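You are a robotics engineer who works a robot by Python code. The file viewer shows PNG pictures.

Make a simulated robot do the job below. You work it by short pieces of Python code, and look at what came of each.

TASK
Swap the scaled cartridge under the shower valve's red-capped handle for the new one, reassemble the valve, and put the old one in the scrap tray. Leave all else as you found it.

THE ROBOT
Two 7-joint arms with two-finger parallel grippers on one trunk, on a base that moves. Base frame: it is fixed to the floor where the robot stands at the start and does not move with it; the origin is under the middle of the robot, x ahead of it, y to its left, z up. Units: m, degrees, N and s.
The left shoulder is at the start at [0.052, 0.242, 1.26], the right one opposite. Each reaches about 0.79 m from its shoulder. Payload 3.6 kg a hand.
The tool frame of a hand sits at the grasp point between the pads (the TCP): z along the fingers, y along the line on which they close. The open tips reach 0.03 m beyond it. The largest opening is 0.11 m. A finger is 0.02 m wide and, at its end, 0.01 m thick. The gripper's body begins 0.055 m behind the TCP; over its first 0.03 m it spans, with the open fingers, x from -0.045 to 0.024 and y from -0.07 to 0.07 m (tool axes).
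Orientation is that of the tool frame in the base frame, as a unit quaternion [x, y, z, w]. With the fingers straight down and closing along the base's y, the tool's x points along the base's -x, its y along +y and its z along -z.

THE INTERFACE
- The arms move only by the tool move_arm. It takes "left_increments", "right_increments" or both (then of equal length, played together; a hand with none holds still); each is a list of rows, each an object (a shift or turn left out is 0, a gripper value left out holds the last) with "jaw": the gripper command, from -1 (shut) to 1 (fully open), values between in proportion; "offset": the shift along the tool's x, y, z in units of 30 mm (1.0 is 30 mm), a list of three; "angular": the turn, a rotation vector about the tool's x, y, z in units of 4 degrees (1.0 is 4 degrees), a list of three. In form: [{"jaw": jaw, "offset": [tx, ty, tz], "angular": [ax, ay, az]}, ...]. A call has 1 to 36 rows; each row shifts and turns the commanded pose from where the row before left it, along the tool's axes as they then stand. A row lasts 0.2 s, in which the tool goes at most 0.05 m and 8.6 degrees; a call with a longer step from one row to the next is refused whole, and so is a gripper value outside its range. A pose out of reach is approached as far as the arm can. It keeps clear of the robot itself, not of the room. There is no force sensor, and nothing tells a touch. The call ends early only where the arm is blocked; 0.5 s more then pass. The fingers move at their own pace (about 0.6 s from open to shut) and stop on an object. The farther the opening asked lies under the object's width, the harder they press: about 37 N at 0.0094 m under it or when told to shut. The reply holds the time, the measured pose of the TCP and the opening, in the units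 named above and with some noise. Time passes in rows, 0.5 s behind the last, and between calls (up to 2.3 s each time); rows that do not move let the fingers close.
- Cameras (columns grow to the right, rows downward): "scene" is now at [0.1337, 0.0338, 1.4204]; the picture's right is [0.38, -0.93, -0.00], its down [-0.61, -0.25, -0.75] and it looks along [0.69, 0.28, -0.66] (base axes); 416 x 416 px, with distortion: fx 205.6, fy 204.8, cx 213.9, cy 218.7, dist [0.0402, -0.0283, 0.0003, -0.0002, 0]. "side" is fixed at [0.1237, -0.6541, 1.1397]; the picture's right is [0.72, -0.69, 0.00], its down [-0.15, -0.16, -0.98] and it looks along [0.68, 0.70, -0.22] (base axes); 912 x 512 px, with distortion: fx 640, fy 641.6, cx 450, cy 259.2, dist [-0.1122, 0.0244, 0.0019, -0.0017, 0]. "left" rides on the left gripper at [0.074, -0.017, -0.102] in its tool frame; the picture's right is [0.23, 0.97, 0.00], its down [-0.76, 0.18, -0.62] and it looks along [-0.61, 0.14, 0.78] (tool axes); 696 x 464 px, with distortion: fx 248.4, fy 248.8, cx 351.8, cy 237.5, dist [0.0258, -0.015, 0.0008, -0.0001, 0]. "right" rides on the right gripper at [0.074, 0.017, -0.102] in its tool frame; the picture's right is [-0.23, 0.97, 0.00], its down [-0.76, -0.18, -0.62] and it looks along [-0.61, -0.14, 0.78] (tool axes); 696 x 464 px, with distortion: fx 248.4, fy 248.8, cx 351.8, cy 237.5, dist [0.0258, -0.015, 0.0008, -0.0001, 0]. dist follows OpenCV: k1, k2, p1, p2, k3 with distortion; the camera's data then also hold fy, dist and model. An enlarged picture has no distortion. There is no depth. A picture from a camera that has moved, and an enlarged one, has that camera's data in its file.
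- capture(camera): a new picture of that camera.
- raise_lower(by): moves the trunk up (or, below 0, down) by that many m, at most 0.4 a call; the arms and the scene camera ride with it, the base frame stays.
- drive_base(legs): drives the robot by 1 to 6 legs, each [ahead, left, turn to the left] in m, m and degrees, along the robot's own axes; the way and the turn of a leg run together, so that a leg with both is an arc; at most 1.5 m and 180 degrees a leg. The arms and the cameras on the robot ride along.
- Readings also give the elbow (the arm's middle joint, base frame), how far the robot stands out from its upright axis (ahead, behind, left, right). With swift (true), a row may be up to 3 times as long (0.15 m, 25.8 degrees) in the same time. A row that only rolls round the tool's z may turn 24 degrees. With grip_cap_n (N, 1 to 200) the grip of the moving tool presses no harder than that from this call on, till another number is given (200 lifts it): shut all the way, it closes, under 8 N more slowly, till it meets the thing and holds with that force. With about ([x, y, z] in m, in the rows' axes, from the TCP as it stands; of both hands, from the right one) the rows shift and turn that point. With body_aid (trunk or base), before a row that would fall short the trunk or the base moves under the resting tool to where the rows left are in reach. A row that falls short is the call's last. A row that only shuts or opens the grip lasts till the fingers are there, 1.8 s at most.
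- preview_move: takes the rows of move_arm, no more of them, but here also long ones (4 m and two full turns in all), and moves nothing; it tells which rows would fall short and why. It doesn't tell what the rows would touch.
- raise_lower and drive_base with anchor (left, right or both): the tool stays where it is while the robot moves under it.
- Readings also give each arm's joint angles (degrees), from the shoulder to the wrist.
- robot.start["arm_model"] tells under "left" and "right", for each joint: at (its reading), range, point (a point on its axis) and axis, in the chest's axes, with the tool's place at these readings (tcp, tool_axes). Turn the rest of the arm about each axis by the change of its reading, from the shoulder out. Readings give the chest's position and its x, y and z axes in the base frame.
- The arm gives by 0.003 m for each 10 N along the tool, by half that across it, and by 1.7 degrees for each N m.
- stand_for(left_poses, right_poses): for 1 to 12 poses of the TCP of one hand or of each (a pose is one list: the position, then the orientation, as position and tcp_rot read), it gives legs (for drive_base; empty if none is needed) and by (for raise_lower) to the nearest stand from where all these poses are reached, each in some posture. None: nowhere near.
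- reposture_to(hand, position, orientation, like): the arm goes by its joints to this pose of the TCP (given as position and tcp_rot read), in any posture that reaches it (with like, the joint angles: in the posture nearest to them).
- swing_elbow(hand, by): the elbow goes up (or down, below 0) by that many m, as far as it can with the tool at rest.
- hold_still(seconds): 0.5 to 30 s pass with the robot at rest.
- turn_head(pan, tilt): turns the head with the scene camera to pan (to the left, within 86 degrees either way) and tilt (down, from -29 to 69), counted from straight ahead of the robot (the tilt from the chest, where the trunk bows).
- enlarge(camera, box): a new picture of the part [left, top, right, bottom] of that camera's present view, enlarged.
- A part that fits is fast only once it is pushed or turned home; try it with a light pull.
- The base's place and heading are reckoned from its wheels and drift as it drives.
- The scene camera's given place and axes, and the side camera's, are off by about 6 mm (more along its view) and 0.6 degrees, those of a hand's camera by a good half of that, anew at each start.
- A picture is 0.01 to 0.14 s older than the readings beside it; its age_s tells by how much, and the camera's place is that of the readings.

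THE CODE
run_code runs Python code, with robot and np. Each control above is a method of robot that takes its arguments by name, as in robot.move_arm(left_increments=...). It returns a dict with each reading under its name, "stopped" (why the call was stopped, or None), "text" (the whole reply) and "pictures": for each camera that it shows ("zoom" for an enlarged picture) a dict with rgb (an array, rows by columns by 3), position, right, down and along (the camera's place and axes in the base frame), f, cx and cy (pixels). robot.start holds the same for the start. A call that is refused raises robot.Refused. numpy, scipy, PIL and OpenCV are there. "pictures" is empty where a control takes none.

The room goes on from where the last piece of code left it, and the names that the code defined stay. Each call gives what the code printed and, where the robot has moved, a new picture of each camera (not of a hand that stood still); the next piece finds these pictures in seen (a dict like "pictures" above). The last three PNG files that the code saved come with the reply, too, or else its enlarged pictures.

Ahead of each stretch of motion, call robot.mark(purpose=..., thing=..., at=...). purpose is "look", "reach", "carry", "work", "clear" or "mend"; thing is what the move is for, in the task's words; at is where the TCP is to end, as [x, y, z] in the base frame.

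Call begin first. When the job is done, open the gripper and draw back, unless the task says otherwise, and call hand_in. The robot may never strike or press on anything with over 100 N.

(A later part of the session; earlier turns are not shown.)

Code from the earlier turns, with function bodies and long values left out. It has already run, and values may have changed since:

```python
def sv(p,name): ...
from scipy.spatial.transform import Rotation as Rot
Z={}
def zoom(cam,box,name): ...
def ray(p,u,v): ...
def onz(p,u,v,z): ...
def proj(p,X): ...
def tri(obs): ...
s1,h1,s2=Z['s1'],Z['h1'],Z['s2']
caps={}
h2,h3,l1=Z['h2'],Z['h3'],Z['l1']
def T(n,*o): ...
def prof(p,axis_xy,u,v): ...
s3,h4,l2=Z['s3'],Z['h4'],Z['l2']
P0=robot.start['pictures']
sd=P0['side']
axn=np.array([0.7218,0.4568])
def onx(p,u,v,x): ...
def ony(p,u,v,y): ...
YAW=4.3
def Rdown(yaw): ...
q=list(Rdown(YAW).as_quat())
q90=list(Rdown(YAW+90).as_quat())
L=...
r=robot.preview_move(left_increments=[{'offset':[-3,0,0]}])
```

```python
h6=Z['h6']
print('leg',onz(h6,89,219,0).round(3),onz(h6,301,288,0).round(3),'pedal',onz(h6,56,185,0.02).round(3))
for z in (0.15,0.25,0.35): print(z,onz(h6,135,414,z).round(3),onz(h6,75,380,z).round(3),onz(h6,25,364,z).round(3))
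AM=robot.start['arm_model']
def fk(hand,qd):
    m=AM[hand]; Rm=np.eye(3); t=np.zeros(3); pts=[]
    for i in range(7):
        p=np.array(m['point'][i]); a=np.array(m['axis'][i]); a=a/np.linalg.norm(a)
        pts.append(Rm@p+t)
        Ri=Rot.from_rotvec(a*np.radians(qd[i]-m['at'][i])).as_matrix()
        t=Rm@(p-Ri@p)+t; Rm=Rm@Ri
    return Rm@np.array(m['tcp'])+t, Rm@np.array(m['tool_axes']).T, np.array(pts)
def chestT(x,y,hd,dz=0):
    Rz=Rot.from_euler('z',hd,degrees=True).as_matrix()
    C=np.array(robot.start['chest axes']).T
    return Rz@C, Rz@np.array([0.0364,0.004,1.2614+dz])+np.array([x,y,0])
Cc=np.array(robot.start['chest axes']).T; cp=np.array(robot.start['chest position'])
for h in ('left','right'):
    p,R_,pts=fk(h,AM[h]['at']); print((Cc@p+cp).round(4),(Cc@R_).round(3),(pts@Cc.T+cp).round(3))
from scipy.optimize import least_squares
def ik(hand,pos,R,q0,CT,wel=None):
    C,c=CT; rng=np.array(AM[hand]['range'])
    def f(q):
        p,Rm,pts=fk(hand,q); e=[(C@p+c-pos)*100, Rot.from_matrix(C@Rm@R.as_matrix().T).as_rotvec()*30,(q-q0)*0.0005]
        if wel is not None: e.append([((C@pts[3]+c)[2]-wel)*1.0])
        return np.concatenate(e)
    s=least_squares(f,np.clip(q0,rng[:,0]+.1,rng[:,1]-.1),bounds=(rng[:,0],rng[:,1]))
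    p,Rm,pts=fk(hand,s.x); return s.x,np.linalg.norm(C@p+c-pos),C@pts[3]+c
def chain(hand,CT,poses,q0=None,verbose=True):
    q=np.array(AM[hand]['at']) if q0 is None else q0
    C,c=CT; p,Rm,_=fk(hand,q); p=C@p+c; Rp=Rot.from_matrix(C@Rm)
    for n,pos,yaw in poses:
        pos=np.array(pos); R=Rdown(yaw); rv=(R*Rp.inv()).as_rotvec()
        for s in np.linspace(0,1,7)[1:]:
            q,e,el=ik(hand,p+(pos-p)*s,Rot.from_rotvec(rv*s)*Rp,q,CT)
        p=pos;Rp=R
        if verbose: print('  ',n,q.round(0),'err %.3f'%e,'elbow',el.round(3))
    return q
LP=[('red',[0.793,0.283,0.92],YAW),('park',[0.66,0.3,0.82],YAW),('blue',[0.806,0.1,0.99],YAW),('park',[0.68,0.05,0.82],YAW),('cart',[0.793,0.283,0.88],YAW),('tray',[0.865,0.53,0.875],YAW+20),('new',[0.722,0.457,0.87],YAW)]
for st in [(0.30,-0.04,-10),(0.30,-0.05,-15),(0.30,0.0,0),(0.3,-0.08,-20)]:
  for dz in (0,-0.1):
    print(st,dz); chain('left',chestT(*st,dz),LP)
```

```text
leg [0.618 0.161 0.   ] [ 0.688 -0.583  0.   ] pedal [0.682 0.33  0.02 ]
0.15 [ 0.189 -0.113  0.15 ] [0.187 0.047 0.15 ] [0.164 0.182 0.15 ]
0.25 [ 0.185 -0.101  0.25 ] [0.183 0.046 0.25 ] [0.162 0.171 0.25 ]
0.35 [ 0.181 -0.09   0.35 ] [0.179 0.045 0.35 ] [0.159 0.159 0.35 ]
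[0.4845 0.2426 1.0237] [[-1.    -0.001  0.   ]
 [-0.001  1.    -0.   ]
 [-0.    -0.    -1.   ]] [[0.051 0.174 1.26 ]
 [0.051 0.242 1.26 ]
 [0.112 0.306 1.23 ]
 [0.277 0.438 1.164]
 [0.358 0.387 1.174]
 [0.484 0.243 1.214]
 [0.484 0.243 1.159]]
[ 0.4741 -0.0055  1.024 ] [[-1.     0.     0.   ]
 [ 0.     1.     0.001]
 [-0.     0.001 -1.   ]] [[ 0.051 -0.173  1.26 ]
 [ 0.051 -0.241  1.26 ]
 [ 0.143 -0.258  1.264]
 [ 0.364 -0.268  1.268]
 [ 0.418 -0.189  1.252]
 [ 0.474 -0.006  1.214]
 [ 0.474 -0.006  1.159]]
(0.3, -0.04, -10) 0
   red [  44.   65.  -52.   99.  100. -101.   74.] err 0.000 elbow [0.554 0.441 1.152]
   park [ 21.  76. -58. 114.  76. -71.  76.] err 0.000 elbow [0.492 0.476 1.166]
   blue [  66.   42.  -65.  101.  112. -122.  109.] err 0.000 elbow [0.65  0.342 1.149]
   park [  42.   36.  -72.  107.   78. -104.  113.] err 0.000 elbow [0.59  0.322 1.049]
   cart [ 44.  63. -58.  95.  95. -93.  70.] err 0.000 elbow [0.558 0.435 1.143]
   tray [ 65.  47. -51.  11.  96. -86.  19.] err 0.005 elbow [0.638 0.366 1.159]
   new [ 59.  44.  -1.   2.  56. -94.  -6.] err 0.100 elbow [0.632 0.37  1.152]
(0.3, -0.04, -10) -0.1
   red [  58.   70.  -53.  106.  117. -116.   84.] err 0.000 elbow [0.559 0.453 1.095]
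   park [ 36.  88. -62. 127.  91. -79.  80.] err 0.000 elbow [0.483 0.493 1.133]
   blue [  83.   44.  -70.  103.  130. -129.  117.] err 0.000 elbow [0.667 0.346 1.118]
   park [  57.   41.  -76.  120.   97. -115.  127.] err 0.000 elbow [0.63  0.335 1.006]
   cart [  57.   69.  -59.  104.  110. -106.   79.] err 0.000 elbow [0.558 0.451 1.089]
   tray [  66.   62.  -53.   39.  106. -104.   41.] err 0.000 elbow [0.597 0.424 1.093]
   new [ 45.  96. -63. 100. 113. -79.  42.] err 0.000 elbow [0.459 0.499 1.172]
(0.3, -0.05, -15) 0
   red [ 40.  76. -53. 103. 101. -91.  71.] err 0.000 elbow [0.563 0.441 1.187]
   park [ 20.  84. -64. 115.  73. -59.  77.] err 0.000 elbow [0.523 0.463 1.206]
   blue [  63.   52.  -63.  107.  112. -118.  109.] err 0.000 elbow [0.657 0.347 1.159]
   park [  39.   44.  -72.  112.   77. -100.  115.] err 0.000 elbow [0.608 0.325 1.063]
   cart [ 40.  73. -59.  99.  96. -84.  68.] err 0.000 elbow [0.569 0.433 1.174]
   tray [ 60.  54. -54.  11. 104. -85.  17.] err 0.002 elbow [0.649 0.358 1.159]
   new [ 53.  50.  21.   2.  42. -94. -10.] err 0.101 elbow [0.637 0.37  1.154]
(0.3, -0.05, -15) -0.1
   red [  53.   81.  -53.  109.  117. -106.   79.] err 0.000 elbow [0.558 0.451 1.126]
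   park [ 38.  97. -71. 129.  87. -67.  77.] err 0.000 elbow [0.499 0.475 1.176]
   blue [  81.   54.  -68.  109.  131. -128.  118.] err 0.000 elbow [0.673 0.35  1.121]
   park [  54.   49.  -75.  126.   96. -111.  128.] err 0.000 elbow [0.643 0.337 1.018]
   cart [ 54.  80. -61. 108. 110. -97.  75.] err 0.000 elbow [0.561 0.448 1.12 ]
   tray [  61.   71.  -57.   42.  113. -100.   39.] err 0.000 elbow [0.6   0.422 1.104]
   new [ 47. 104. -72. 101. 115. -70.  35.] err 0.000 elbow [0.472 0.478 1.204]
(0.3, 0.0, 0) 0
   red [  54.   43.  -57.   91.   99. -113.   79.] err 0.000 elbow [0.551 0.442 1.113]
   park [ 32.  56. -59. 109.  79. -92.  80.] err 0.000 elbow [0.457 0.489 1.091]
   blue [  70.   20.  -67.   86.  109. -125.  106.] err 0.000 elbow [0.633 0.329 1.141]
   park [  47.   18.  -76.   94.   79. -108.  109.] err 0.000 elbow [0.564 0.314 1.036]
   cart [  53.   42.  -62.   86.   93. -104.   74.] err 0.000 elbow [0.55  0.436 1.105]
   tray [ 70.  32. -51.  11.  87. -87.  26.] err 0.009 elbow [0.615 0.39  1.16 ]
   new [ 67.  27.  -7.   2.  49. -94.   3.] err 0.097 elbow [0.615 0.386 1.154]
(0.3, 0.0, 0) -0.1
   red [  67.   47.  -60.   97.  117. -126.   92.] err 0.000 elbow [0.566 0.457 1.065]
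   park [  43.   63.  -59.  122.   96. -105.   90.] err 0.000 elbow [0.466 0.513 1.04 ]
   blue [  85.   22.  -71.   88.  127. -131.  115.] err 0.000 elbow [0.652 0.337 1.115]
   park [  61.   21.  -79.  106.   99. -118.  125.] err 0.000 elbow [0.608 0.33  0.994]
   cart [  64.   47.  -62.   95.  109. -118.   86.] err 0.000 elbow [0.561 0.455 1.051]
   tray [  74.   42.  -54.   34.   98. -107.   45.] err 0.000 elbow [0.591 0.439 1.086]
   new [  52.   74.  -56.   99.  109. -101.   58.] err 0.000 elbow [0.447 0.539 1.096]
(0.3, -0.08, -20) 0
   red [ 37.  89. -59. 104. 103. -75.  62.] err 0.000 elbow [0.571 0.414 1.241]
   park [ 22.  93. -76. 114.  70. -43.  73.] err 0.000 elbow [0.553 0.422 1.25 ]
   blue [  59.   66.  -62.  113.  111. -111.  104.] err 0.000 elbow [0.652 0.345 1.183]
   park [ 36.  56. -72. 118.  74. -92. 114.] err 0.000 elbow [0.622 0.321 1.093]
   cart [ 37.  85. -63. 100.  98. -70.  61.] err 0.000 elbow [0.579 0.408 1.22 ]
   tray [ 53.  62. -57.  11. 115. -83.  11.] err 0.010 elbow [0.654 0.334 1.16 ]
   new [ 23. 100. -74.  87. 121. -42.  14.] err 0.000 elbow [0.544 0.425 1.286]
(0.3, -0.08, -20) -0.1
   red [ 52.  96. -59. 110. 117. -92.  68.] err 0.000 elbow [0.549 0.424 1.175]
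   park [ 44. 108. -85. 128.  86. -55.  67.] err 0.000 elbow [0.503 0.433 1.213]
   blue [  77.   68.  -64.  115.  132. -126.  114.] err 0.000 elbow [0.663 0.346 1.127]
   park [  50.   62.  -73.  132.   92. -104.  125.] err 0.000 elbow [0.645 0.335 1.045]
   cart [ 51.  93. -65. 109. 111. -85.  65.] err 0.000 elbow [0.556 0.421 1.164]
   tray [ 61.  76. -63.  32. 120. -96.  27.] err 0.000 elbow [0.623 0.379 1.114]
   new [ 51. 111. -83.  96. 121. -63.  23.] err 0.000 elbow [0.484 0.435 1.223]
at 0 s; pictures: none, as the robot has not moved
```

```python
W0=np.array([0.800,0.191])
def uv(u,v,z,W=None,yaw=None):
    W=W0 if W is None else W; a=np.radians(YAW if yaw is None else yaw)
    return np.array([W[0]+u*np.cos(a)-v*np.sin(a),W[1]+u*np.sin(a)+v*np.cos(a),z])
LP=[('blue',uv(0,-.091,.925),YAW),('blue up',uv(0,-.091,.98),YAW),('park hi',uv(-.125,-.15,.98),YAW),('park',uv(-.125,-.15,.825),YAW),('red',uv(0,.091,.98),YAW),('park hi',uv(-.125,.09,.97),YAW),('park',uv(-.125,.09,.825),YAW),
('plate',uv(0,0,.89),YAW+90),('plate back',uv(.135,0,.82),YAW+90),('cart',uv(0,.091,.89),YAW),('tray',[0.855,0.515,0.86],YAW),('new',[0.722,0.457,0.86],YAW)]
for dz in (0,-0.04):
  CT=chestT(0.29,-0.02,-12,dz)
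  for ez in (None,1.33,1.42):
    q=np.array(AM['left']['at']); p,Rm,_=fk('left',q); C,c=CT; p=C@p+c; R=Rot.from_matrix(C@Rm)
    if ez:
        for e in np.linspace(1.17,ez,8): q,er,el=ik('left',p,R,q,CT,wel=e+dz)
    print(dz,ez,q.round(0),p.round(3)); chain('left',CT,LP,q)
for n,u,v in [('plate FL1',146,193),('plate FL2',152,181),('FR1',584,292),('FR2',638,294),('BR1',736,264),('BR2',735,249)]:
    X=onz(s1,u,v,0.8727); d=X[:2]-W0; a=np.radians(YAW); print(n,X.round(4),round(d@[np.cos(a),np.sin(a)],4),round(d@[-np.sin(a),np.cos(a)],4))
```

```text
0 None [  69.   43.  -62.   99.  118. -127.   94.] [0.819 0.119 1.024]
   blue [  57.   39.  -63.   95.   99. -114.  102.] err 0.000 elbow [0.64  0.337 1.112]
   blue up [  64.   41.  -64.   99.  110. -121.  109.] err 0.000 elbow [0.652 0.343 1.142]
   park hi [  66.   36.  -75.  120.  111. -123.  137.] err 0.000 elbow [0.662 0.318 1.136]
   park [  46.   32.  -75.  103.   80. -104.  116.] err 0.000 elbow [0.609 0.308 1.054]
   red [  56.   69.  -58.  104.  110. -107.   82.] err 0.000 elbow [0.566 0.461 1.187]
   park hi [ 47.  85. -62. 132. 101. -93.  92.] err 0.000 elbow [0.505 0.5   1.228]
   park [ 34.  72. -70. 115.  77. -75.  85.] err 0.000 elbow [0.522 0.476 1.157]
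   plate [  96.   50. -125.   97.  104.  -65.  172.] err 0.000 elbow [0.657 0.381 1.245]
   plate back [  75.   24. -110.   30.  125.  -70.  131.] err 0.000 elbow [0.685 0.251 1.148]
   cart [  86.   65. -112.   97.  102.  -71.   71.] err 0.000 elbow [0.601 0.443 1.225]
   tray [  70.   58. -100.   34.  130.  -73.    9.] err 0.000 elbow [0.614 0.418 1.176]
   new [  73.   86. -107.   91.  103.  -60.   39.] err 0.000 elbow [0.502 0.502 1.233]
0 1.33 [ 115.   41. -126.   99.  124.  -77.   72.] [0.819 0.119 1.024]
   blue [ 104.   35. -130.   95.  112.  -64.   90.] err 0.000 elbow [0.692 0.308 1.281]
   blue up [ 111.   37. -130.   99.  119.  -69.   91.] err 0.000 elbow [0.684 0.319 1.314]
   park hi [ 114.   27. -131.  120.  108.  -64.  120.] err 0.000 elbow [0.693 0.268 1.337]
   park [  91.   21. -135.  103.   87.  -54.  122.] err 0.000 elbow [0.705 0.236 1.22 ]
   red [ 121.   64. -140.  104.  115.  -72.   71.] err 0.000 elbow [0.596 0.445 1.305]
   park hi [ 127.   82. -147.  132.   99.  -81.   90.] err 0.000 elbow [0.522 0.495 1.271]
   park [  95.   64. -145.  115.   73.  -50.   94.] err 0.000 elbow [0.601 0.444 1.237]
   plate [ 103.   46. -137.   97.  106.  -57.  170.] err 0.000 elbow [0.667 0.364 1.27 ]
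   plate back [  77.   23. -118.   30.  132.  -68.  130.] err 0.000 elbow [0.688 0.248 1.153]
   cart [  93.   64. -121.   97.  103.  -67.   70.] err 0.000 elbow [0.608 0.438 1.238]
   tray [  73.   58. -108.   34.  135.  -71.    7.] err 0.000 elbow [0.616 0.416 1.181]
   new [  80.   86. -114.   91.  103.  -59.   39.] err 0.000 elbow [0.504 0.502 1.235]
0 1.42 [ 127.   30. -147.   99.  134.  -59.   60.] [0.819 0.119 1.024]
   blue [ 113.   25. -147.   95.  121.  -48.   81.] err 0.000 elbow [0.697 0.267 1.324]
   blue up [ 121.   28. -146.   99.  127.  -54.   81.] err 0.000 elbow [0.684 0.28  1.36 ]
   park hi [ 127.   14. -146.  120.  113.  -42.  111.] err 0.000 elbow [0.676 0.209 1.399]
   park [  99.   12. -147.  103.   88.  -40.  123.] err 0.000 elbow [0.708 0.192 1.256]
   red [ 125.   62. -147.  104.  116.  -68.   69.] err 0.000 elbow [0.601 0.438 1.32 ]
   park hi [ 127.   82. -147.  132.   99.  -81.   90.] err 0.000 elbow [0.522 0.495 1.272]
   park [  95.   64. -145.  115.   73.  -50.   94.] err 0.000 elbow [0.601 0.444 1.237]
   plate [ 103.   46. -137.   97.  106.  -57.  170.] err 0.000 elbow [0.667 0.364 1.27 ]
   plate back [  77.   23. -118.   30.  132.  -68.  130.] err 0.000 elbow [0.688 0.248 1.153]
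   cart [  93.   64. -121.   97.  103.  -67.   70.] err 0.000 elbow [0.608 0.438 1.238]
   tray [  73.   58. -108.   34.  135.  -71.    7.] err 0.000 elbow [0.616 0.416 1.181]
   new [  80.   86. -114.   91.  103.  -59.   39.] err 0.000 elbow [0.504 0.502 1.235]
-0.04 None [  69.   43.  -62.   99.  118. -127.   94.] [0.819 0.119 0.984]
   blue [  62.   41.  -64.   98.  107. -119.  107.] err 0.000 elbow [0.649 0.342 1.094]
   blue up [  70.   42.  -65.  101.  117. -125.  113.] err 0.000 elbow [0.661 0.347 1.127]
   park hi [  74.   37.  -76.  122.  119. -124.  141.] err 0.000 elbow [0.675 0.318 1.129]
   park [  51.   34.  -76.  109.   87. -109.  122.] err 0.000 elbow [0.624 0.314 1.033]
   red [  62.   70.  -58.  106.  117. -113.   86.] err 0.000 elbow [0.568 0.464 1.162]
   park hi [ 54.  87. -61. 135. 110. -99.  95.] err 0.000 elbow [0.501 0.503 1.202]
   park [ 39.  76. -71. 121.  82. -79.  88.] err 0.000 elbow [0.52  0.485 1.142]
   plate [ 106.   50. -132.  101.  109.  -65.  172.] err 0.000 elbow [0.655 0.383 1.242]
   plate back [  83.   29. -119.   44.  128.  -70.  137.] err 0.000 elbow [0.693 0.278 1.149]
   cart [  96.   67. -117.  101.  106.  -75.   72.] err 0.000 elbow [0.596 0.449 1.209]
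   tray [  81.   64. -109.   44.  131.  -75.   14.] err 0.000 elbow [0.603 0.438 1.17 ]
   new [  86.   90. -113.   96.  105.  -68.   42.] err 0.000 elbow [0.483 0.509 1.205]
-0.04 1.33 [ 115.   41. -126.   99.  124.  -77.   72.] [0.819 0.119 0.984]
   blue [ 109.   36. -130.   98.  117.  -68.   90.] err 0.000 elbow [0.686 0.316 1.266]
   blue up [ 116.   38. -129.  101.  124.  -74.   91.] err 0.000 elbow [0.676 0.325 1.297]
   park hi [ 120.   28. -129.  122.  115.  -66.  118.] err 0.000 elbow [0.682 0.276 1.326]
   park [  98.   22. -135.  109.   91.  -56.  122.] err 0.000 elbow [0.707 0.242 1.213]
   red [ 127.   66. -140.  106.  120.  -79.   72.] err 0.000 elbow [0.585 0.451 1.278]
   park hi [ 136.   85. -146.  135.  109.  -92.   92.] err 0.000 elbow [0.507 0.501 1.23 ]
   park [ 104.   69. -146.  121.   79.  -57.   92.] err 0.000 elbow [0.581 0.461 1.216]
   plate [ 110.   47. -139.  101.  111.  -60.  170.] err 0.000 elbow [0.661 0.371 1.259]
   plate back [  85.   28. -124.   44.  132.  -68.  136.] err 0.000 elbow [0.695 0.274 1.154]
   cart [ 101.   66. -123.  101.  107.  -73.   71.] err 0.000 elbow [0.599 0.447 1.218]
   tray [  83.   63. -114.   44.  133.  -73.   13.] err 0.000 elbow [0.606 0.436 1.174]
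   new [  91.   90. -118.   96.  105.  -68.   42.] err 0.000 elbow [0.483 0.509 1.204]
-0.04 1.42 [ 127.   30. -147.   99.  134.  -59.   60.] [0.819 0.119 0.984]
   blue [ 119.   27. -147.   98.  126.  -52.   81.] err 0.000 elbow [0.687 0.275 1.313]
   blue up [ 126.   28. -146.  101.  132.  -58.   81.] err 0.000 elbow [0.672 0.287 1.345]
   park hi [ 133.   15. -145.  122.  122.  -45.  106.] err 0.000 elbow [0.659 0.218 1.39 ]
   park [ 106.   12. -147.  109.   92.  -41.  122.] err 0.000 elbow [0.707 0.195 1.253]
   red [ 132.   63. -147.  106.  121.  -75.   70.] err 0.000 elbow [0.588 0.445 1.293]
   park hi [ 137.   85. -147.  135.  109.  -92.   92.] err 0.000 elbow [0.507 0.501 1.23 ]
   park [ 104.   69. -146.  121.   79.  -57.   92.] err 0.000 elbow [0.581 0.461 1.216]
   plate [ 110.   47. -139.  101.  111.  -60.  170.] err 0.000 elbow [0.661 0.371 1.259]
   plate back [  85.   28. -124.   44.  132.  -68.  136.] err 0.000 elbow [0.695 0.274 1.154]
   cart [ 101.   66. -123.  101.  107.  -73.   71.] err 0.000 elbow [0.599 0.447 1.218]
   tray [  83.   63. -114.   44.  133.  -73.   13.] err 0.000 elbow [0.606 0.436 1.174]
   new [  91.   90. -118.   96.  105.  -68.   42.] err 0.000 elbow [0.483 0.509 1.204]
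plate FL1 [0.7395 0.3021 0.8727] -0.052 0.1153
plate FL2 [0.7537 0.319  0.8727] -0.0366 0.1312
FR1 [0.7678 0.0597 0.8727] -0.042 -0.1285
FR2 [0.7801 0.0441 0.8727] -0.0309 -0.145
BR1 [0.8357 0.0491 0.8727] 0.025 -0.1442
BR2 [0.8514 0.0652 0.8727] 0.0418 -0.1293
at 0 s; pictures: none, as the robot has not moved
```

```python
LP=[('blue',uv(0,-.091,.925),YAW),('blue up',uv(0,-.091,.975),YAW),('park',uv(-.098,-.06,.825),YAW),('red',uv(0,.091,.925),YAW),('park hi',uv(-.098,.11,.96),YAW),('park',uv(-.098,.11,.825),YAW),
('slv hi',uv(-.15,.09,.93),YAW),('slv',uv(-.15,.09,.822),YAW),
('plate',uv(0,0,.89),YAW-90),('plate park',uv(-.12,-.25,.82),YAW-90),('nut',uv(0,.091,.88),YAW),('nut hi',uv(-.15,.17,.93),YAW),('nut park',uv(-.15,.17,.822),YAW),('new',[0.722,0.457,0.86],YAW),('new hi',[0.722,0.457,0.95],YAW),('cart',uv(0,.091,.89),YAW)]
for st in [(0.25,-0.15,-15),(0.27,-0.16,-10),(0.23,-0.13,-20),(0.28,-0.17,-15)]:
    print(st); chain('left',chestT(*st,0),LP)
```

```text
(0.25, -0.15, -15)
   blue [  51.   56.  -53.   91.  101. -106.   80.] err 0.000 elbow [0.575 0.273 1.138]
   blue up [  56.   59.  -54.   94.  109. -114.   86.] err 0.000 elbow [0.58 0.28 1.16]
   park [ 31.  64. -56. 102.  84. -83.  79.] err 0.000 elbow [0.518 0.313 1.126]
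   red [ 40.  74. -47.  80. 106. -92.  49.] err 0.000 elbow [0.518 0.337 1.185]
   park hi [ 32.  99. -55. 106. 110. -72.  49.] err 0.000 elbow [0.453 0.373 1.288]
   park [ 26.  82. -61.  91.  96. -59.  45.] err 0.000 elbow [0.482 0.358 1.202]
   slv hi [ 27. 102. -60. 116.  99. -60.  55.] err 0.000 elbow [0.446 0.373 1.304]
   slv [ 22.  87. -65. 103.  86. -52.  55.] err 0.000 elbow [0.471 0.366 1.223]
   plate [ 46.  65. -56.  85. 100. -91. -28.] err 0.000 elbow [0.547 0.308 1.156]
   plate park [ 45.  38. -69.  98.  81. -99.  15.] err 0.000 elbow [0.582 0.192 1.065]
   nut [ 41.  71. -54.  75. 103. -84.  44.] err 0.000 elbow [0.526 0.328 1.171]
   nut hi [ 31. 106. -70. 105. 110. -53.  33.] err 0.000 elbow [0.43  0.374 1.32 ]
   nut park [ 27.  91. -75.  92. 100. -43.  32.] err 0.000 elbow [0.463 0.371 1.242]
   new [ 37.  80. -66.  53. 124. -68.   4.] err 0.000 elbow [0.496 0.351 1.197]
   new hi [ 41.  91. -63.  65. 125. -78.  13.] err 0.000 elbow [0.47  0.369 1.251]
   cart [ 48.  73. -63.  77. 105. -82.  45.] err 0.000 elbow [0.528 0.331 1.185]
(0.27, -0.16, -10)
   blue [  52.   52.  -55.   91.  100. -109.   80.] err 0.000 elbow [0.572 0.269 1.129]
   blue up [  58.   54.  -55.   95.  108. -116.   86.] err 0.000 elbow [0.578 0.277 1.152]
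   park [ 33.  60. -57. 102.  83. -88.  78.] err 0.000 elbow [0.507 0.31  1.111]
   red [ 44.  69. -48.  80. 104. -97.  50.] err 0.000 elbow [0.514 0.334 1.169]
   park hi [ 34.  93. -51. 106. 109. -80.  51.] err 0.000 elbow [0.441 0.377 1.263]
   park [ 27.  78. -57.  90.  94. -66.  45.] err 0.000 elbow [0.467 0.359 1.182]
   slv hi [ 28.  98. -57. 116.  99. -67.  56.] err 0.000 elbow [0.43  0.378 1.282]
   slv [ 23.  83. -61. 103.  86. -58.  55.] err 0.000 elbow [0.452 0.369 1.205]
   plate [ 48.  60. -56.  85.  98. -95. -28.] err 0.000 elbow [0.541 0.305 1.142]
   plate park [  45.   34.  -70.   98.   80. -102.   15.] err 0.000 elbow [0.574 0.19  1.055]
   nut [ 43.  66. -53.  75. 100. -89.  45.] err 0.000 elbow [0.52  0.325 1.154]
   nut hi [ 30. 102. -64. 105. 108. -59.  35.] err 0.000 elbow [0.415 0.379 1.303]
   nut park [ 26.  88. -69.  92.  98. -49.  33.] err 0.000 elbow [0.445 0.374 1.227]
   new [ 39.  75. -60.  53. 116. -73.   7.] err 0.000 elbow [0.487 0.351 1.182]
   new hi [ 43.  86. -58.  65. 120. -84.  16.] err 0.000 elbow [0.462 0.37  1.232]
   cart [ 50.  68. -61.  76. 103. -87.  46.] err 0.000 elbow [0.522 0.329 1.17 ]
(0.23, -0.13, -20)
   blue [  49.   60.  -53.   90.  101. -104.   81.] err 0.000 elbow [0.581 0.279 1.146]
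   blue up [  55.   63.  -53.   94.  109. -111.   86.] err 0.000 elbow [0.585 0.286 1.167]
   park [ 30.  67. -56. 102.  84. -80.  81.] err 0.000 elbow [0.531 0.318 1.138]
   red [ 37.  79. -48.  81. 108. -87.  49.] err 0.000 elbow [0.525 0.346 1.202]
   park hi [ 30. 103. -58. 107. 111. -66.  49.] err 0.000 elbow [0.466 0.375 1.309]
   park [ 25.  86. -64.  92.  97. -54.  46.] err 0.000 elbow [0.499 0.362 1.218]
   slv hi [ 26. 106. -64. 117.  99. -54.  57.] err 0.000 elbow [0.462 0.374 1.32 ]
   slv [ 22.  90. -69. 104.  85. -47.  58.] err 0.000 elbow [0.49  0.369 1.236]
   plate [ 45.  70. -57.  85. 101. -88. -27.] err 0.000 elbow [0.554 0.315 1.168]
   plate park [ 46.  41. -69.  97.  82. -97.  16.] err 0.000 elbow [0.592 0.194 1.074]
   nut [ 40.  76. -57.  76. 105. -79.  45.] err 0.000 elbow [0.534 0.336 1.186]
   nut hi [ 32. 110. -74. 107. 110. -48.  33.] err 0.000 elbow [0.444 0.376 1.333]
   nut park [ 28.  94. -80.  93. 101. -38.  33.] err 0.000 elbow [0.481 0.373 1.254]
   new [ 35.  85. -73.  56. 130. -62.   3.] err 0.000 elbow [0.505 0.359 1.215]
   new hi [ 39.  96. -69.  68. 130. -72.  11.] err 0.000 elbow [0.478 0.374 1.272]
   cart [ 46.  78. -64.  78. 107. -78.  45.] err 0.000 elbow [0.535 0.338 1.198]
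(0.28, -0.17, -15)
   blue [  47.   63.  -53.   98.  101. -103.   81.] err 0.000 elbow [0.583 0.28  1.15 ]
   blue up [  52.   66.  -53.  102.  109. -110.   86.] err 0.000 elbow [0.586 0.287 1.171]
   park [ 27.  70. -58. 108.  82. -77.  79.] err 0.000 elbow [0.532 0.313 1.148]
   red [ 35.  82. -49.  86. 108. -84.  46.] err 0.000 elbow [0.525 0.335 1.211]
   park hi [ 31. 105. -60. 109. 111. -63.  43.] err 0.000 elbow [0.466 0.353 1.318]
   park [ 25.  87. -67.  94.  96. -51.  41.] err 0.000 elbow [0.502 0.346 1.225]
   slv hi [ 27. 108. -66. 119.  98. -51.  50.] err 0.000 elbow [0.462 0.351 1.33 ]
   slv [ 23.  92. -72. 105.  84. -44.  53.] err 0.000 elbow [0.492 0.351 1.245]
   plate [ 44.  72. -59.  91. 100. -85. -29.] err 0.000 elbow [0.555 0.311 1.177]
   plate park [ 43.  43. -71. 106.  80. -98.  18.] err 0.000 elbow [0.601 0.198 1.071]
   nut [ 39.  78. -58.  81. 105. -77.  42.] err 0.000 elbow [0.535 0.326 1.194]
   nut hi [ 32. 110. -76. 106. 111. -47.  26.] err 0.000 elbow [0.445 0.353 1.336]
   nut park [ 29.  94. -82.  93. 102. -36.  26.] err 0.000 elbow [0.484 0.354 1.257]
   new [ 37.  84. -75.  55. 130. -62.  -2.] err 0.000 elbow [0.514 0.34  1.213]
   new hi [ 41.  96. -70.  67. 129. -72.   7.] err 0.000 elbow [0.484 0.354 1.269]
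   cart [ 46.  80. -66.  82. 107. -76.  42.] err 0.000 elbow [0.537 0.328 1.206]
at 0 s; pictures: none, as the robot has not moved
```

```python
th=np.radians(-17.1); d=np.array([0.264,-0.171])
A=np.array([[np.sin(th)/th,-(1-np.cos(th))/th],[(1-np.cos(th))/th,np.sin(th)/th]])
al=np.linalg.solve(A,d); print(al)
robot.mark(purpose='reach',thing='shower valve',at=[0.80,-0.084,1.023])
r=robot.drive_base(legs=[[float(al[0]),float(al[1]),-17.1]]); print(r['text'])
r=robot.turn_head(pan=58,tilt=42); print(r['text']); last=r
```

```text
[ 0.28755506 -0.13033325]
time_s: 4.2
left_position: [0.7945, -0.0712, 1.023]
left_tcp_rot: [0.143, 0.99, 0.0, 0.0]
left_opening: 0.1099
left_joint angles: [68.8, 43.3, -61.8, 98.6, 117.6, -127.1, 94.0]
left_elbow: [0.652, 0.1731, 1.1639]
right_position: [0.7148, -0.3057, 1.0235]
right_tcp_rot: [0.144, 0.99, 0.0, 0.0]
right_opening: 0.1099
right_joint angles: [97.6, 10.1, -101.9, 83.7, -114.5, 94.3, -135.4]
right_elbow: [0.5337, -0.5255, 1.2665]
trunk travel left (down, up): [-0.375, 0.388]
robot x, y, heading: [0.2582, -0.1646, -16.4]
stands out: [0.539, 0.325, 0.514, 0.334]
chest position: [0.2912, -0.1742, 1.2612]
chest axes: [[0.9553, -0.282, -0.0886], [0.2831, 0.9591, -0.0001], [0.085, -0.025, 0.9961]]
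head pan, tilt: [22.3, 41.5]
time_s: 5.7
left_position: [0.7948, -0.071, 1.0226]
left_tcp_rot: [0.143, 0.99, 0.0, 0.0]
left_opening: 0.1099
left_joint angles: [68.8, 43.3, -61.8, 98.6, 117.6, -127.1, 94.0]
left_elbow: [0.652, 0.1731, 1.1639]
right_position: [0.7152, -0.3056, 1.0232]
right_tcp_rot: [0.142, 0.99, -0.001, 0.0]
right_opening: 0.1099
right_joint angles: [97.6, 10.1, -101.9, 83.7, -114.5, 94.3, -135.4]
right_elbow: [0.5337, -0.5255, 1.2665]
trunk travel left (down, up): [-0.375, 0.388]
robot x, y, heading: [0.2581, -0.1646, -16.4]
stands out: [0.539, 0.325, 0.514, 0.334]
chest position: [0.2917, -0.1742, 1.2612]
chest axes: [[0.9553, -0.2818, -0.0892], [0.2829, 0.9591, -0.0001], [0.0856, -0.0251, 0.996]]
head pan, tilt: [58.0, 42.1]
at 6 s; pictures: scene, right, left, side
```

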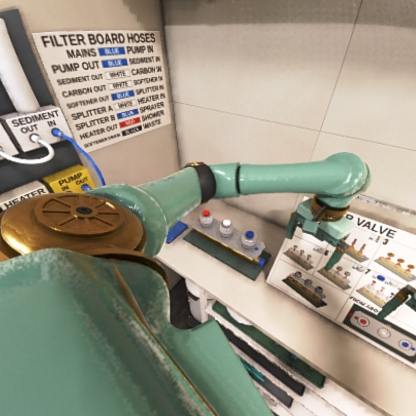

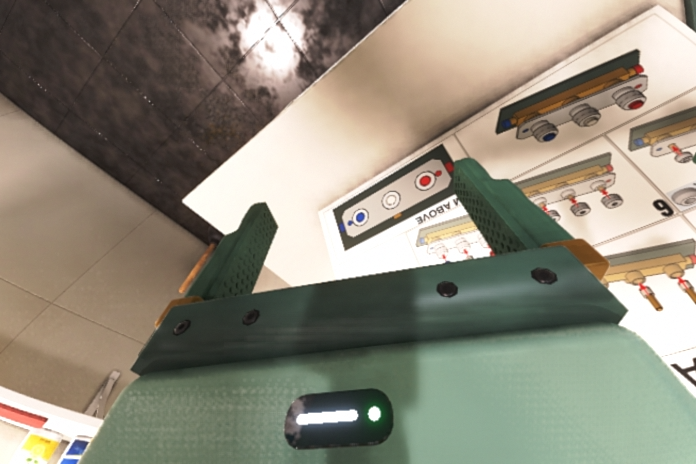

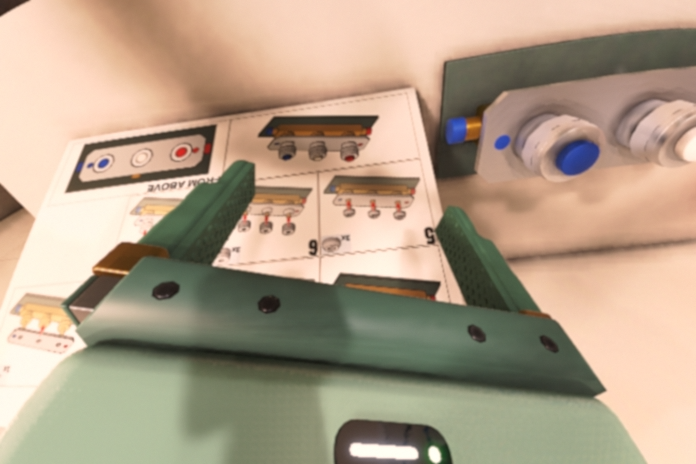

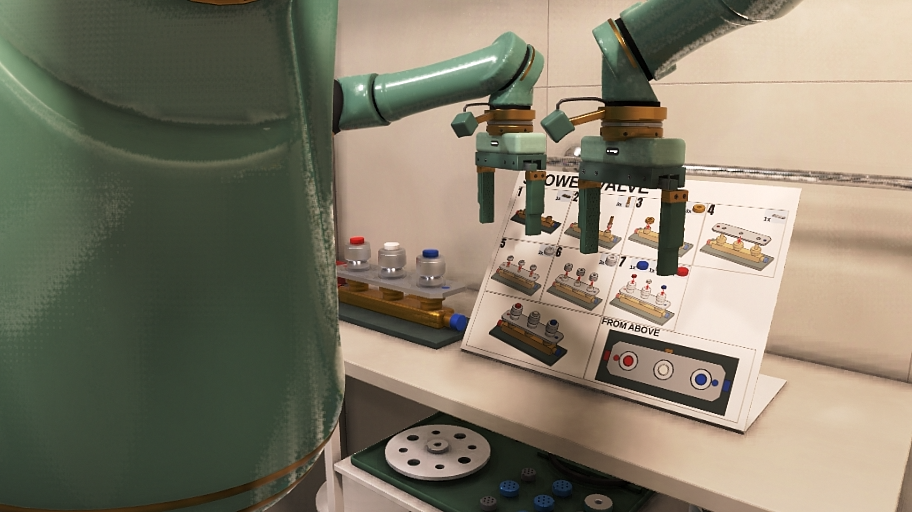

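```python
zoom('left',[430,50,696,230],'l3')
zoom('scene',[165,190,285,310],'h7')
zoom('left',[150,130,550,330],'l4')
print({k:v for k,v in Z['l3'].items() if k!='rgb'})
for n in caps: print(n,proj(Z['l3'],caps[n]).round(1),proj(Z['h7'],caps[n]).round(1))
```

```text
{'position': array([ 0.7201, -0.0657,  1.1254]), 'right': array([ 0.0567,  0.9984, -0.002 ]), 'down': array([ 0.7815, -0.0432,  0.6224]), 'along': array([ 0.6213, -0.0369, -0.7828]), 'f': 605.6, 'cx': -184.9, 'cy': 477.9, 'age_s': 0.037}
red [[954.3 213.8]] [[144.5  78.7]]
white [[630.7 256.3]] [[215.8 113. ]]
blue [[329.6 290.7]] [[295.1 153.1]]
at 6 s; pictures: l3.png, h7.png, l4.png
```

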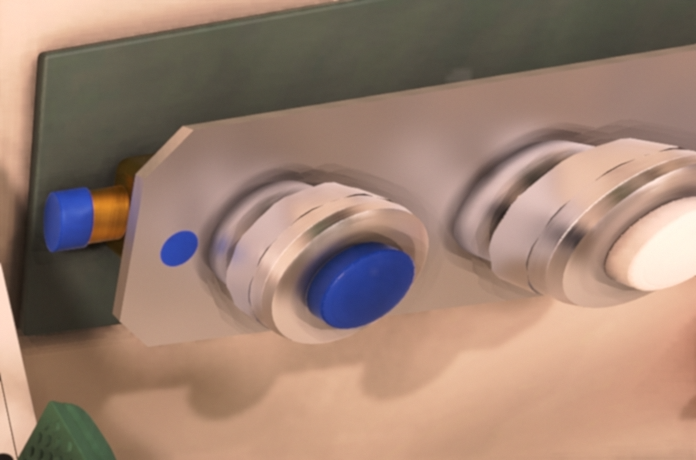

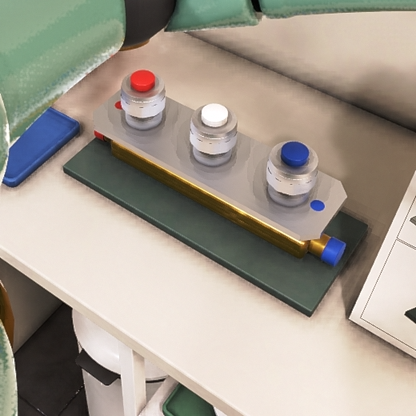

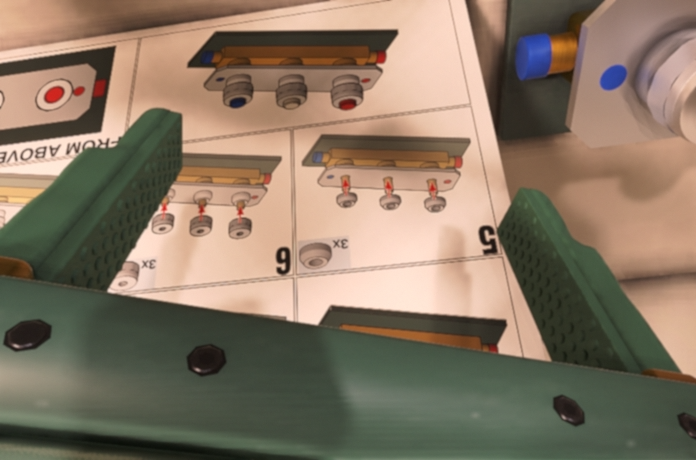

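```python
l3,h7,l4=Z['l3'],Z['h7'],Z['l4']
T('blue top',(l3,371,285),(h7,295,150.5))
T('blue top side',(l3,371,285),(s1,587,109))
T('blue top side+scene',(h7,295,150.5),(s1,587,109))
T('dot',(l3,179,249),(h7,317,206))
T('dot',(l3,179,249),(s1,651,268))
T('dot',(h7,317,206),(s1,651,268))
T('base FR',(l3,41,53),(h7,310,313))
def pose(r,h='left'): return np.array(r[h+'_position']),Rot.from_quat(r[h+'_tcp_rot'])
p,R=pose(last)
for sx in (-1,1):
  for sy in (-1,1):
    print(sx,sy,proj(l4,p+R.apply([sx*0.01,sy*0.055,0.03])).round(1))
print(last['left_position'],last['left_tcp_rot'])
print(R.inv().apply(np.array(l4['position'])-p), R.inv().apply([l4['right'],l4['down'],l4['along']]))
zoom('left',[205,145,295,215],'f1'); zoom('left',[420,195,510,265],'f2')
for sx in (-1,1):
    print(proj(Z['f1'],p+R.apply([sx*0.01,-0.055,0.03])).round(1),proj(Z['f2'],p+R.apply([sx*0.01,0.055,0.03])).round(1))
```

```text
blue top [0.7965 0.0961 0.9452] [0.0017 0.0017]
blue top side [0.807  0.1075 0.9297] [0.0048 0.0048]
blue top side+scene [0.8089 0.1024 0.9286] [0.0003 0.0003]
dot [0.8035 0.0681 0.884 ] [0.0032 0.0032]
dot [0.8122 0.0761 0.8709] [0.0035 0.0035]
dot [0.8105 0.0693 0.8719] [0. 0.]
base FR [0.7441 0.0264 0.81  ] [0.0024 0.0024]
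-1 -1 [[184.9 165.7]]
-1 1 [[485.  225.5]]
1 -1 [[184.7 110.3]]
1 1 [[508.8 180.4]]
[0.7948, -0.071, 1.0226] [0.143, 0.99, 0.0, 0.0]
[ 0.07314641 -0.01605559 -0.1028    ] [[ 0.22814951  0.97363507  0.002     ]
 [-0.76178069  0.17971832 -0.6224    ]
 [-0.60634615  0.14042667  0.7828    ]]
[[392.4 317.6]] [[108.8 214.1]]
[[391.8 109.1]] [[198.   44.9]]
at 6 s; pictures: f1.png, f2.png
```

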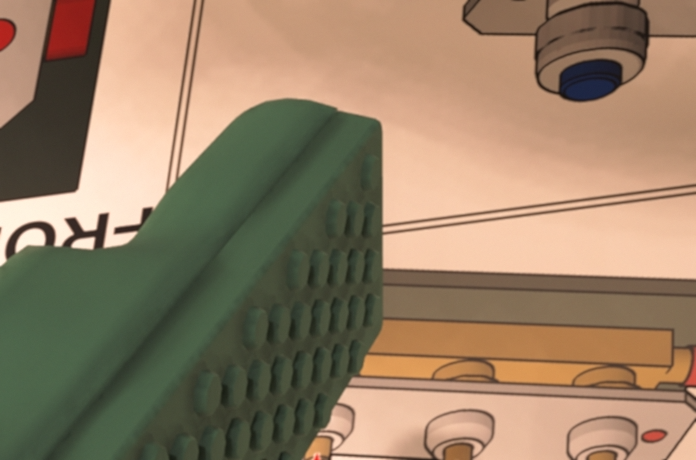

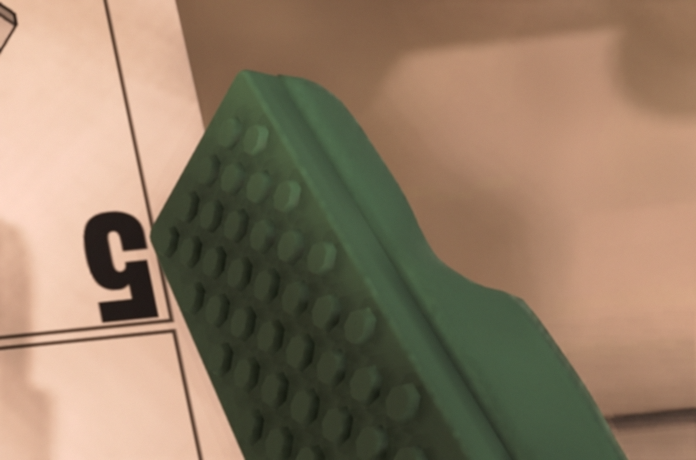

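```python
for i in range(4):
    r=robot.capture(camera='left'); q=r['pictures']['left']; print(q['position'],q['right'],q['along'],r.get('left_position'),r['text'])
print(r.keys())
print(robot.start['pictures']['left']['position'],robot.start['left_position'])
```

```text
[ 0.7201 -0.0657  1.1254] [ 0.0567  0.9984 -0.002 ] [ 0.6213 -0.0369 -0.7828] None taken
[ 0.7201 -0.0657  1.1254] [ 0.0567  0.9984 -0.002 ] [ 0.6213 -0.0369 -0.7828] None taken
[ 0.7201 -0.0657  1.1254] [ 0.0567  0.9984 -0.002 ] [ 0.6213 -0.0369 -0.7828] None taken
[ 0.7201 -0.0657  1.1254] [ 0.0567  0.9984 -0.002 ] [ 0.6213 -0.0369 -0.7828] None taken
dict_keys(['stopped', 'text', 'taken', 'pictures'])
[0.4116 0.2254 1.1249] [0.4853, 0.2418, 1.0235]
at 6 s; pictures: none, as the robot has not moved
```

```python
LOG=[]
def jw(o): return float(np.clip(o/0.055-1,-1,1))
CMD={'p':np.array([0.7946,-0.0711,1.0229]),'R':Rdown(-16.42),'jaw':1.0}
def plan(wps,acc=0.35,wmax=38.0):
    """wps: dicts p, R (or yaw), v (speed to it), o (opening at it), r (corner radius at it)"""
    P=[CMD['p']];Rs=[CMD['R']];J=[CMD['jaw']];V=[0];RR=[0]
    for w in wps:
        P.append(np.array(w['p'],float)); Rs.append(w['R'] if 'R' in w else (Rdown(w['yaw']) if 'yaw' in w else Rs[-1]))
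        J.append(jw(w['o']) if 'o' in w else J[-1]); V.append(w.get('v',0.18)); RR.append(w.get('r',0.015))
    n=len(P)-1; Ls=[max(np.linalg.norm(P[i+1]-P[i]),1e-6) for i in range(n)]
    S=np.concatenate([[0],np.cumsum(Ls)]); ss=np.unique(np.concatenate([np.linspace(S[i],S[i+1],max(8,int(Ls[i]/0.0005))) for i in range(n)]))
    def seg(s): return min(max(np.searchsorted(S,s,side='left')-1,0),n-1)
    def lin(s): i=seg(s); return P[i]+(P[i+1]-P[i])*(s-S[i])/Ls[i]
    rad=[0]+[min(RR[i],Ls[i-1]/2,Ls[i]/2) for i in range(1,n)]+[0]
    def pos(s):
        for i in range(1,n):
            if rad[i]>1e-5 and abs(s-S[i])<rad[i]:
                t=(s-S[i]+rad[i])/(2*rad[i]); return (1-t)**2*lin(S[i]-rad[i])+2*t*(1-t)*P[i]+t*t*lin(S[i]+rad[i])
        return lin(s)
    rv=[(Rs[i+1]*Rs[i].inv()).as_rotvec() for i in range(n)]
    vm=np.array([min(V[seg(s)+1],wmax*Ls[seg(s)]/max(np.degrees(np.linalg.norm(rv[seg(s)])),1e-6)) for s in ss])
    for i in range(1,n):
        c=((P[i]-P[i-1])@(P[i+1]-P[i]))/Ls[i-1]/Ls[i]
        if c<0.8: k=np.argmin(abs(ss-S[i])); vm[k]=min(vm[k],max(np.sqrt(acc*rad[i]),0.01))
    vm[0]=vm[-1]=0.004; ds=np.diff(ss)
    for i in range(1,len(ss)): vm[i]=min(vm[i],np.sqrt(vm[i-1]**2+2*acc*ds[i-1]))
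    for i in range(len(ss)-2,-1,-1): vm[i]=min(vm[i],np.sqrt(vm[i+1]**2+2*acc*ds[i]))
    t=np.concatenate([[0],np.cumsum(ds/((vm[1:]+vm[:-1])/2))]); N=max(1,int(np.ceil(t[-1]/0.2)))
    out=[]
    for s in np.interp(np.linspace(0,t[-1],N+1)[1:],t,ss):
        i=seg(s); f=(s-S[i])/Ls[i]
        out.append((pos(s),Rot.from_rotvec(rv[i]*f)*Rs[i],J[i]+(J[i+1]-J[i])*f))
    return out
def rows_of(out):
    p,R,j=CMD['p'],CMD['R'],CMD['jaw']; rows=[]
    for p2,R2,j2 in out:
        row={'offset':[float(x) for x in R.inv().apply(p2-p)/0.03],'angular':[float(x) for x in np.degrees((R.inv()*R2).as_rotvec())/4]}
        if abs(j2-j)>1e-9: row['jaw']=float(j2)
        rows.append(row); p,R,j=p2,R2,j2
    return rows
def report(r):
    global last; last=r
    p,R=pose(r); LOG.append((CMD['p'].copy(),CMD['R'],r))
    print('t',r['time_s'],'pos',p,'d(mm)',((p-CMD['p'])*1000).round(1),'dR',np.degrees((R*CMD['R'].inv()).as_rotvec()).round(2),'open',r['left_opening'],'stop',r['stopped'],'elbow',r['left_elbow'],'q',r['left_joint angles'],'chest z',r['chest position'][2])
def go(wps,check=True,**kw):
    out=plan(wps); assert len(out)<=36,len(out)
    rows=rows_of(out)
    if check:
        t=robot.preview_move(left_increments=rows)['text']
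        if 'every row is in reach' not in t: raise RuntimeError(t)
    r=robot.move_arm(left_increments=rows,**kw)
    CMD['p'],CMD['R'],CMD['jaw']=out[-1]
    report(r)
    if r['stopped']: print(r['text']); raise RuntimeError('stopped')
    return r
def grip(o=None,cap=None):
    j=-1.0 if o is None else jw(o)
    kw={} if cap is None else {'grip_cap_n':cap}
    r=robot.move_arm(left_increments=[{'jaw':j}],**kw); CMD['jaw']=j; report(r); return r
tgt=[0.807,0.105,0.985]
robot.mark(purpose='reach',thing='blue-capped handle',at=[0.807,0.105,0.926])
r=go([dict(p=[0.803,0.07,1.015],yaw=YAW-3,o=0.076,r=0.04),dict(p=tgt,yaw=YAW,o=0.07)])
print(r['text'])
zoom('left',[200,100,500,300],'l5'); zoom('left',[380,60,696,300],'l6'); zoom('side',[330,170,490,330],'s5')
```

```text
t 7.9 pos [0.8066 0.1052 0.9855] d(mm) [-0.4  0.2  0.5] dR [-0.12  0.11 -0.06] open 0.0706 stop None elbow [0.5759, 0.2816, 1.1781] q [54.7, 66.0, -52.8, 97.8, 111.1, -111.4, 83.3] chest z 1.2611
time_s: 7.9
left_position: [0.8066, 0.1052, 0.9855]
left_tcp_rot: [-0.037, 0.999, -0.001, -0.001]
left_opening: 0.0706
left_joint angles: [54.7, 66.0, -52.8, 97.8, 111.1, -111.4, 83.3]
left_elbow: [0.5759, 0.2816, 1.1781]
right_position: [0.7152, -0.3056, 1.0233]
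right_tcp_rot: [0.142, 0.99, -0.001, 0.0]
right_opening: 0.1099
right_joint angles: [97.7, 10.2, -101.9, 83.8, -114.5, 94.4, -135.4]
right_elbow: [0.5343, -0.5251, 1.2682]
left joints allow a turn about the tool's z of: [270.0, -90.0]
trunk travel left (down, up): [-0.375, 0.388]
robot x, y, heading: [0.2581, -0.1646, -16.4]
stands out: [0.534, 0.325, 0.589, 0.334]
chest position: [0.2914, -0.1744, 1.2611]
chest axes: [[0.9553, -0.2818, -0.0897], [0.2829, 0.9591, -0.0001], [0.0861, -0.0252, 0.996]]
head pan, tilt: [58.0, 42.1]
at 8 s; pictures: scene, left, side, l5.png, l6.png, s5.png
```

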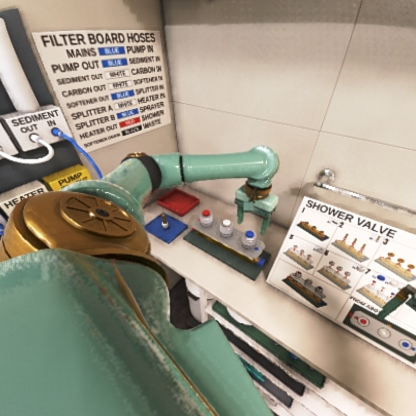

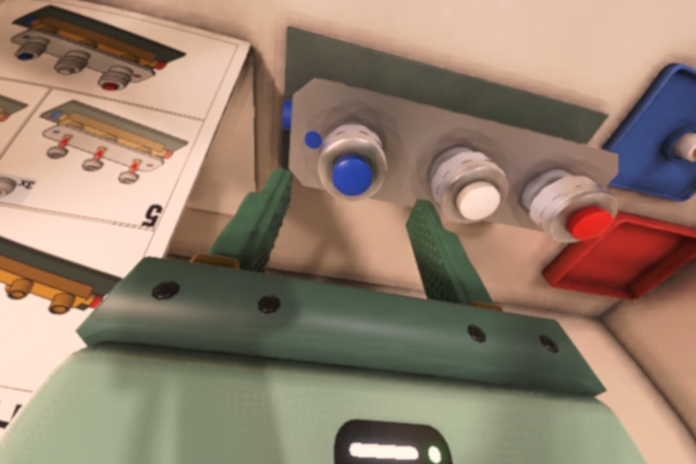

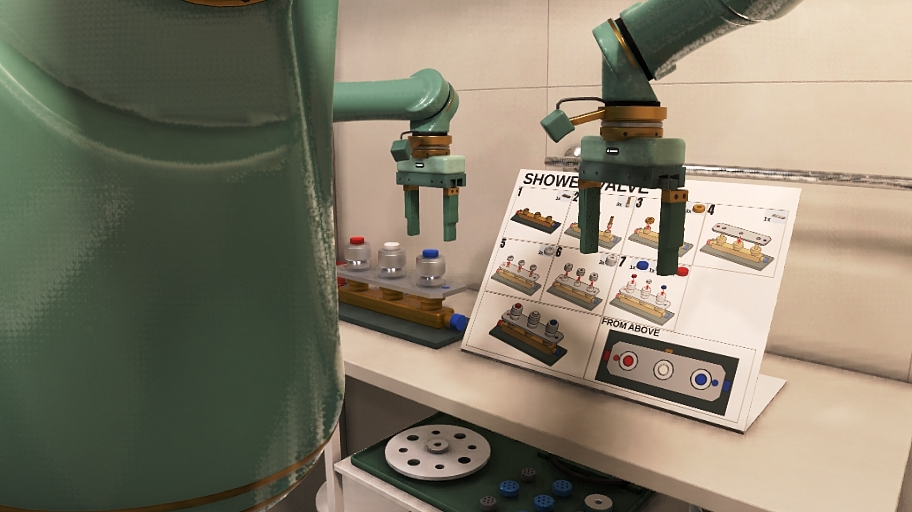

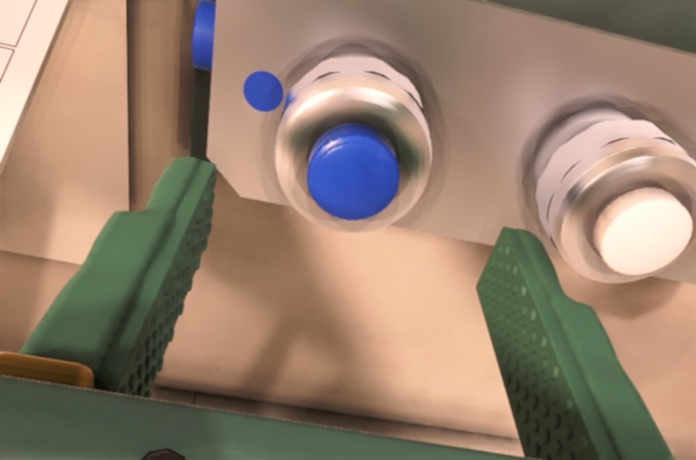

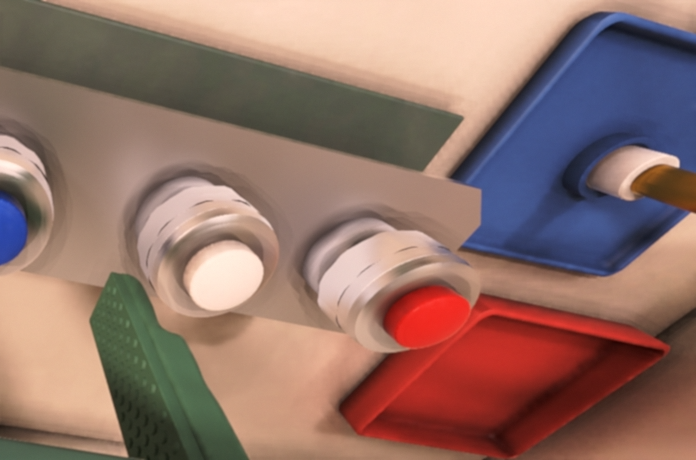

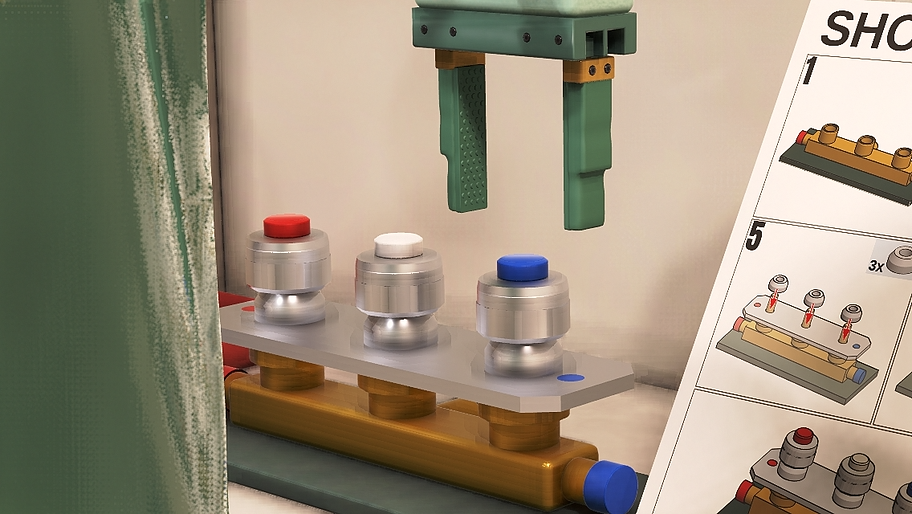

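```python
zoom('side',[380,205,490,305],'s6'); zoom('scene',[215,195,285,265],'h8'); zoom('left',[265,110,395,210],'l7')
p,R=CMD['p'],CMD['R']
for n in ('s6','h8','l7'):
    print(n,[proj(Z[n],p+R.apply([sx*0.01,sy*0.0353,0.03]))[0].round(1).tolist() for sy in (-1,1) for sx in (1,-1)])
```

```text
s6 [[483.9, 168.7], [527.6, 159.8], [321.4, 141.7], [365.3, 133.6]]
h8 [[257.2, 231.6], [275.0, 210.0], [142.7, 175.4], [161.7, 155.7]]
l7 [[176.8, 282.4], [164.4, 422.5], [725.2, 399.4], [672.2, 522.2]]
at 8 s; pictures: s6.png, h8.png, l7.png
```

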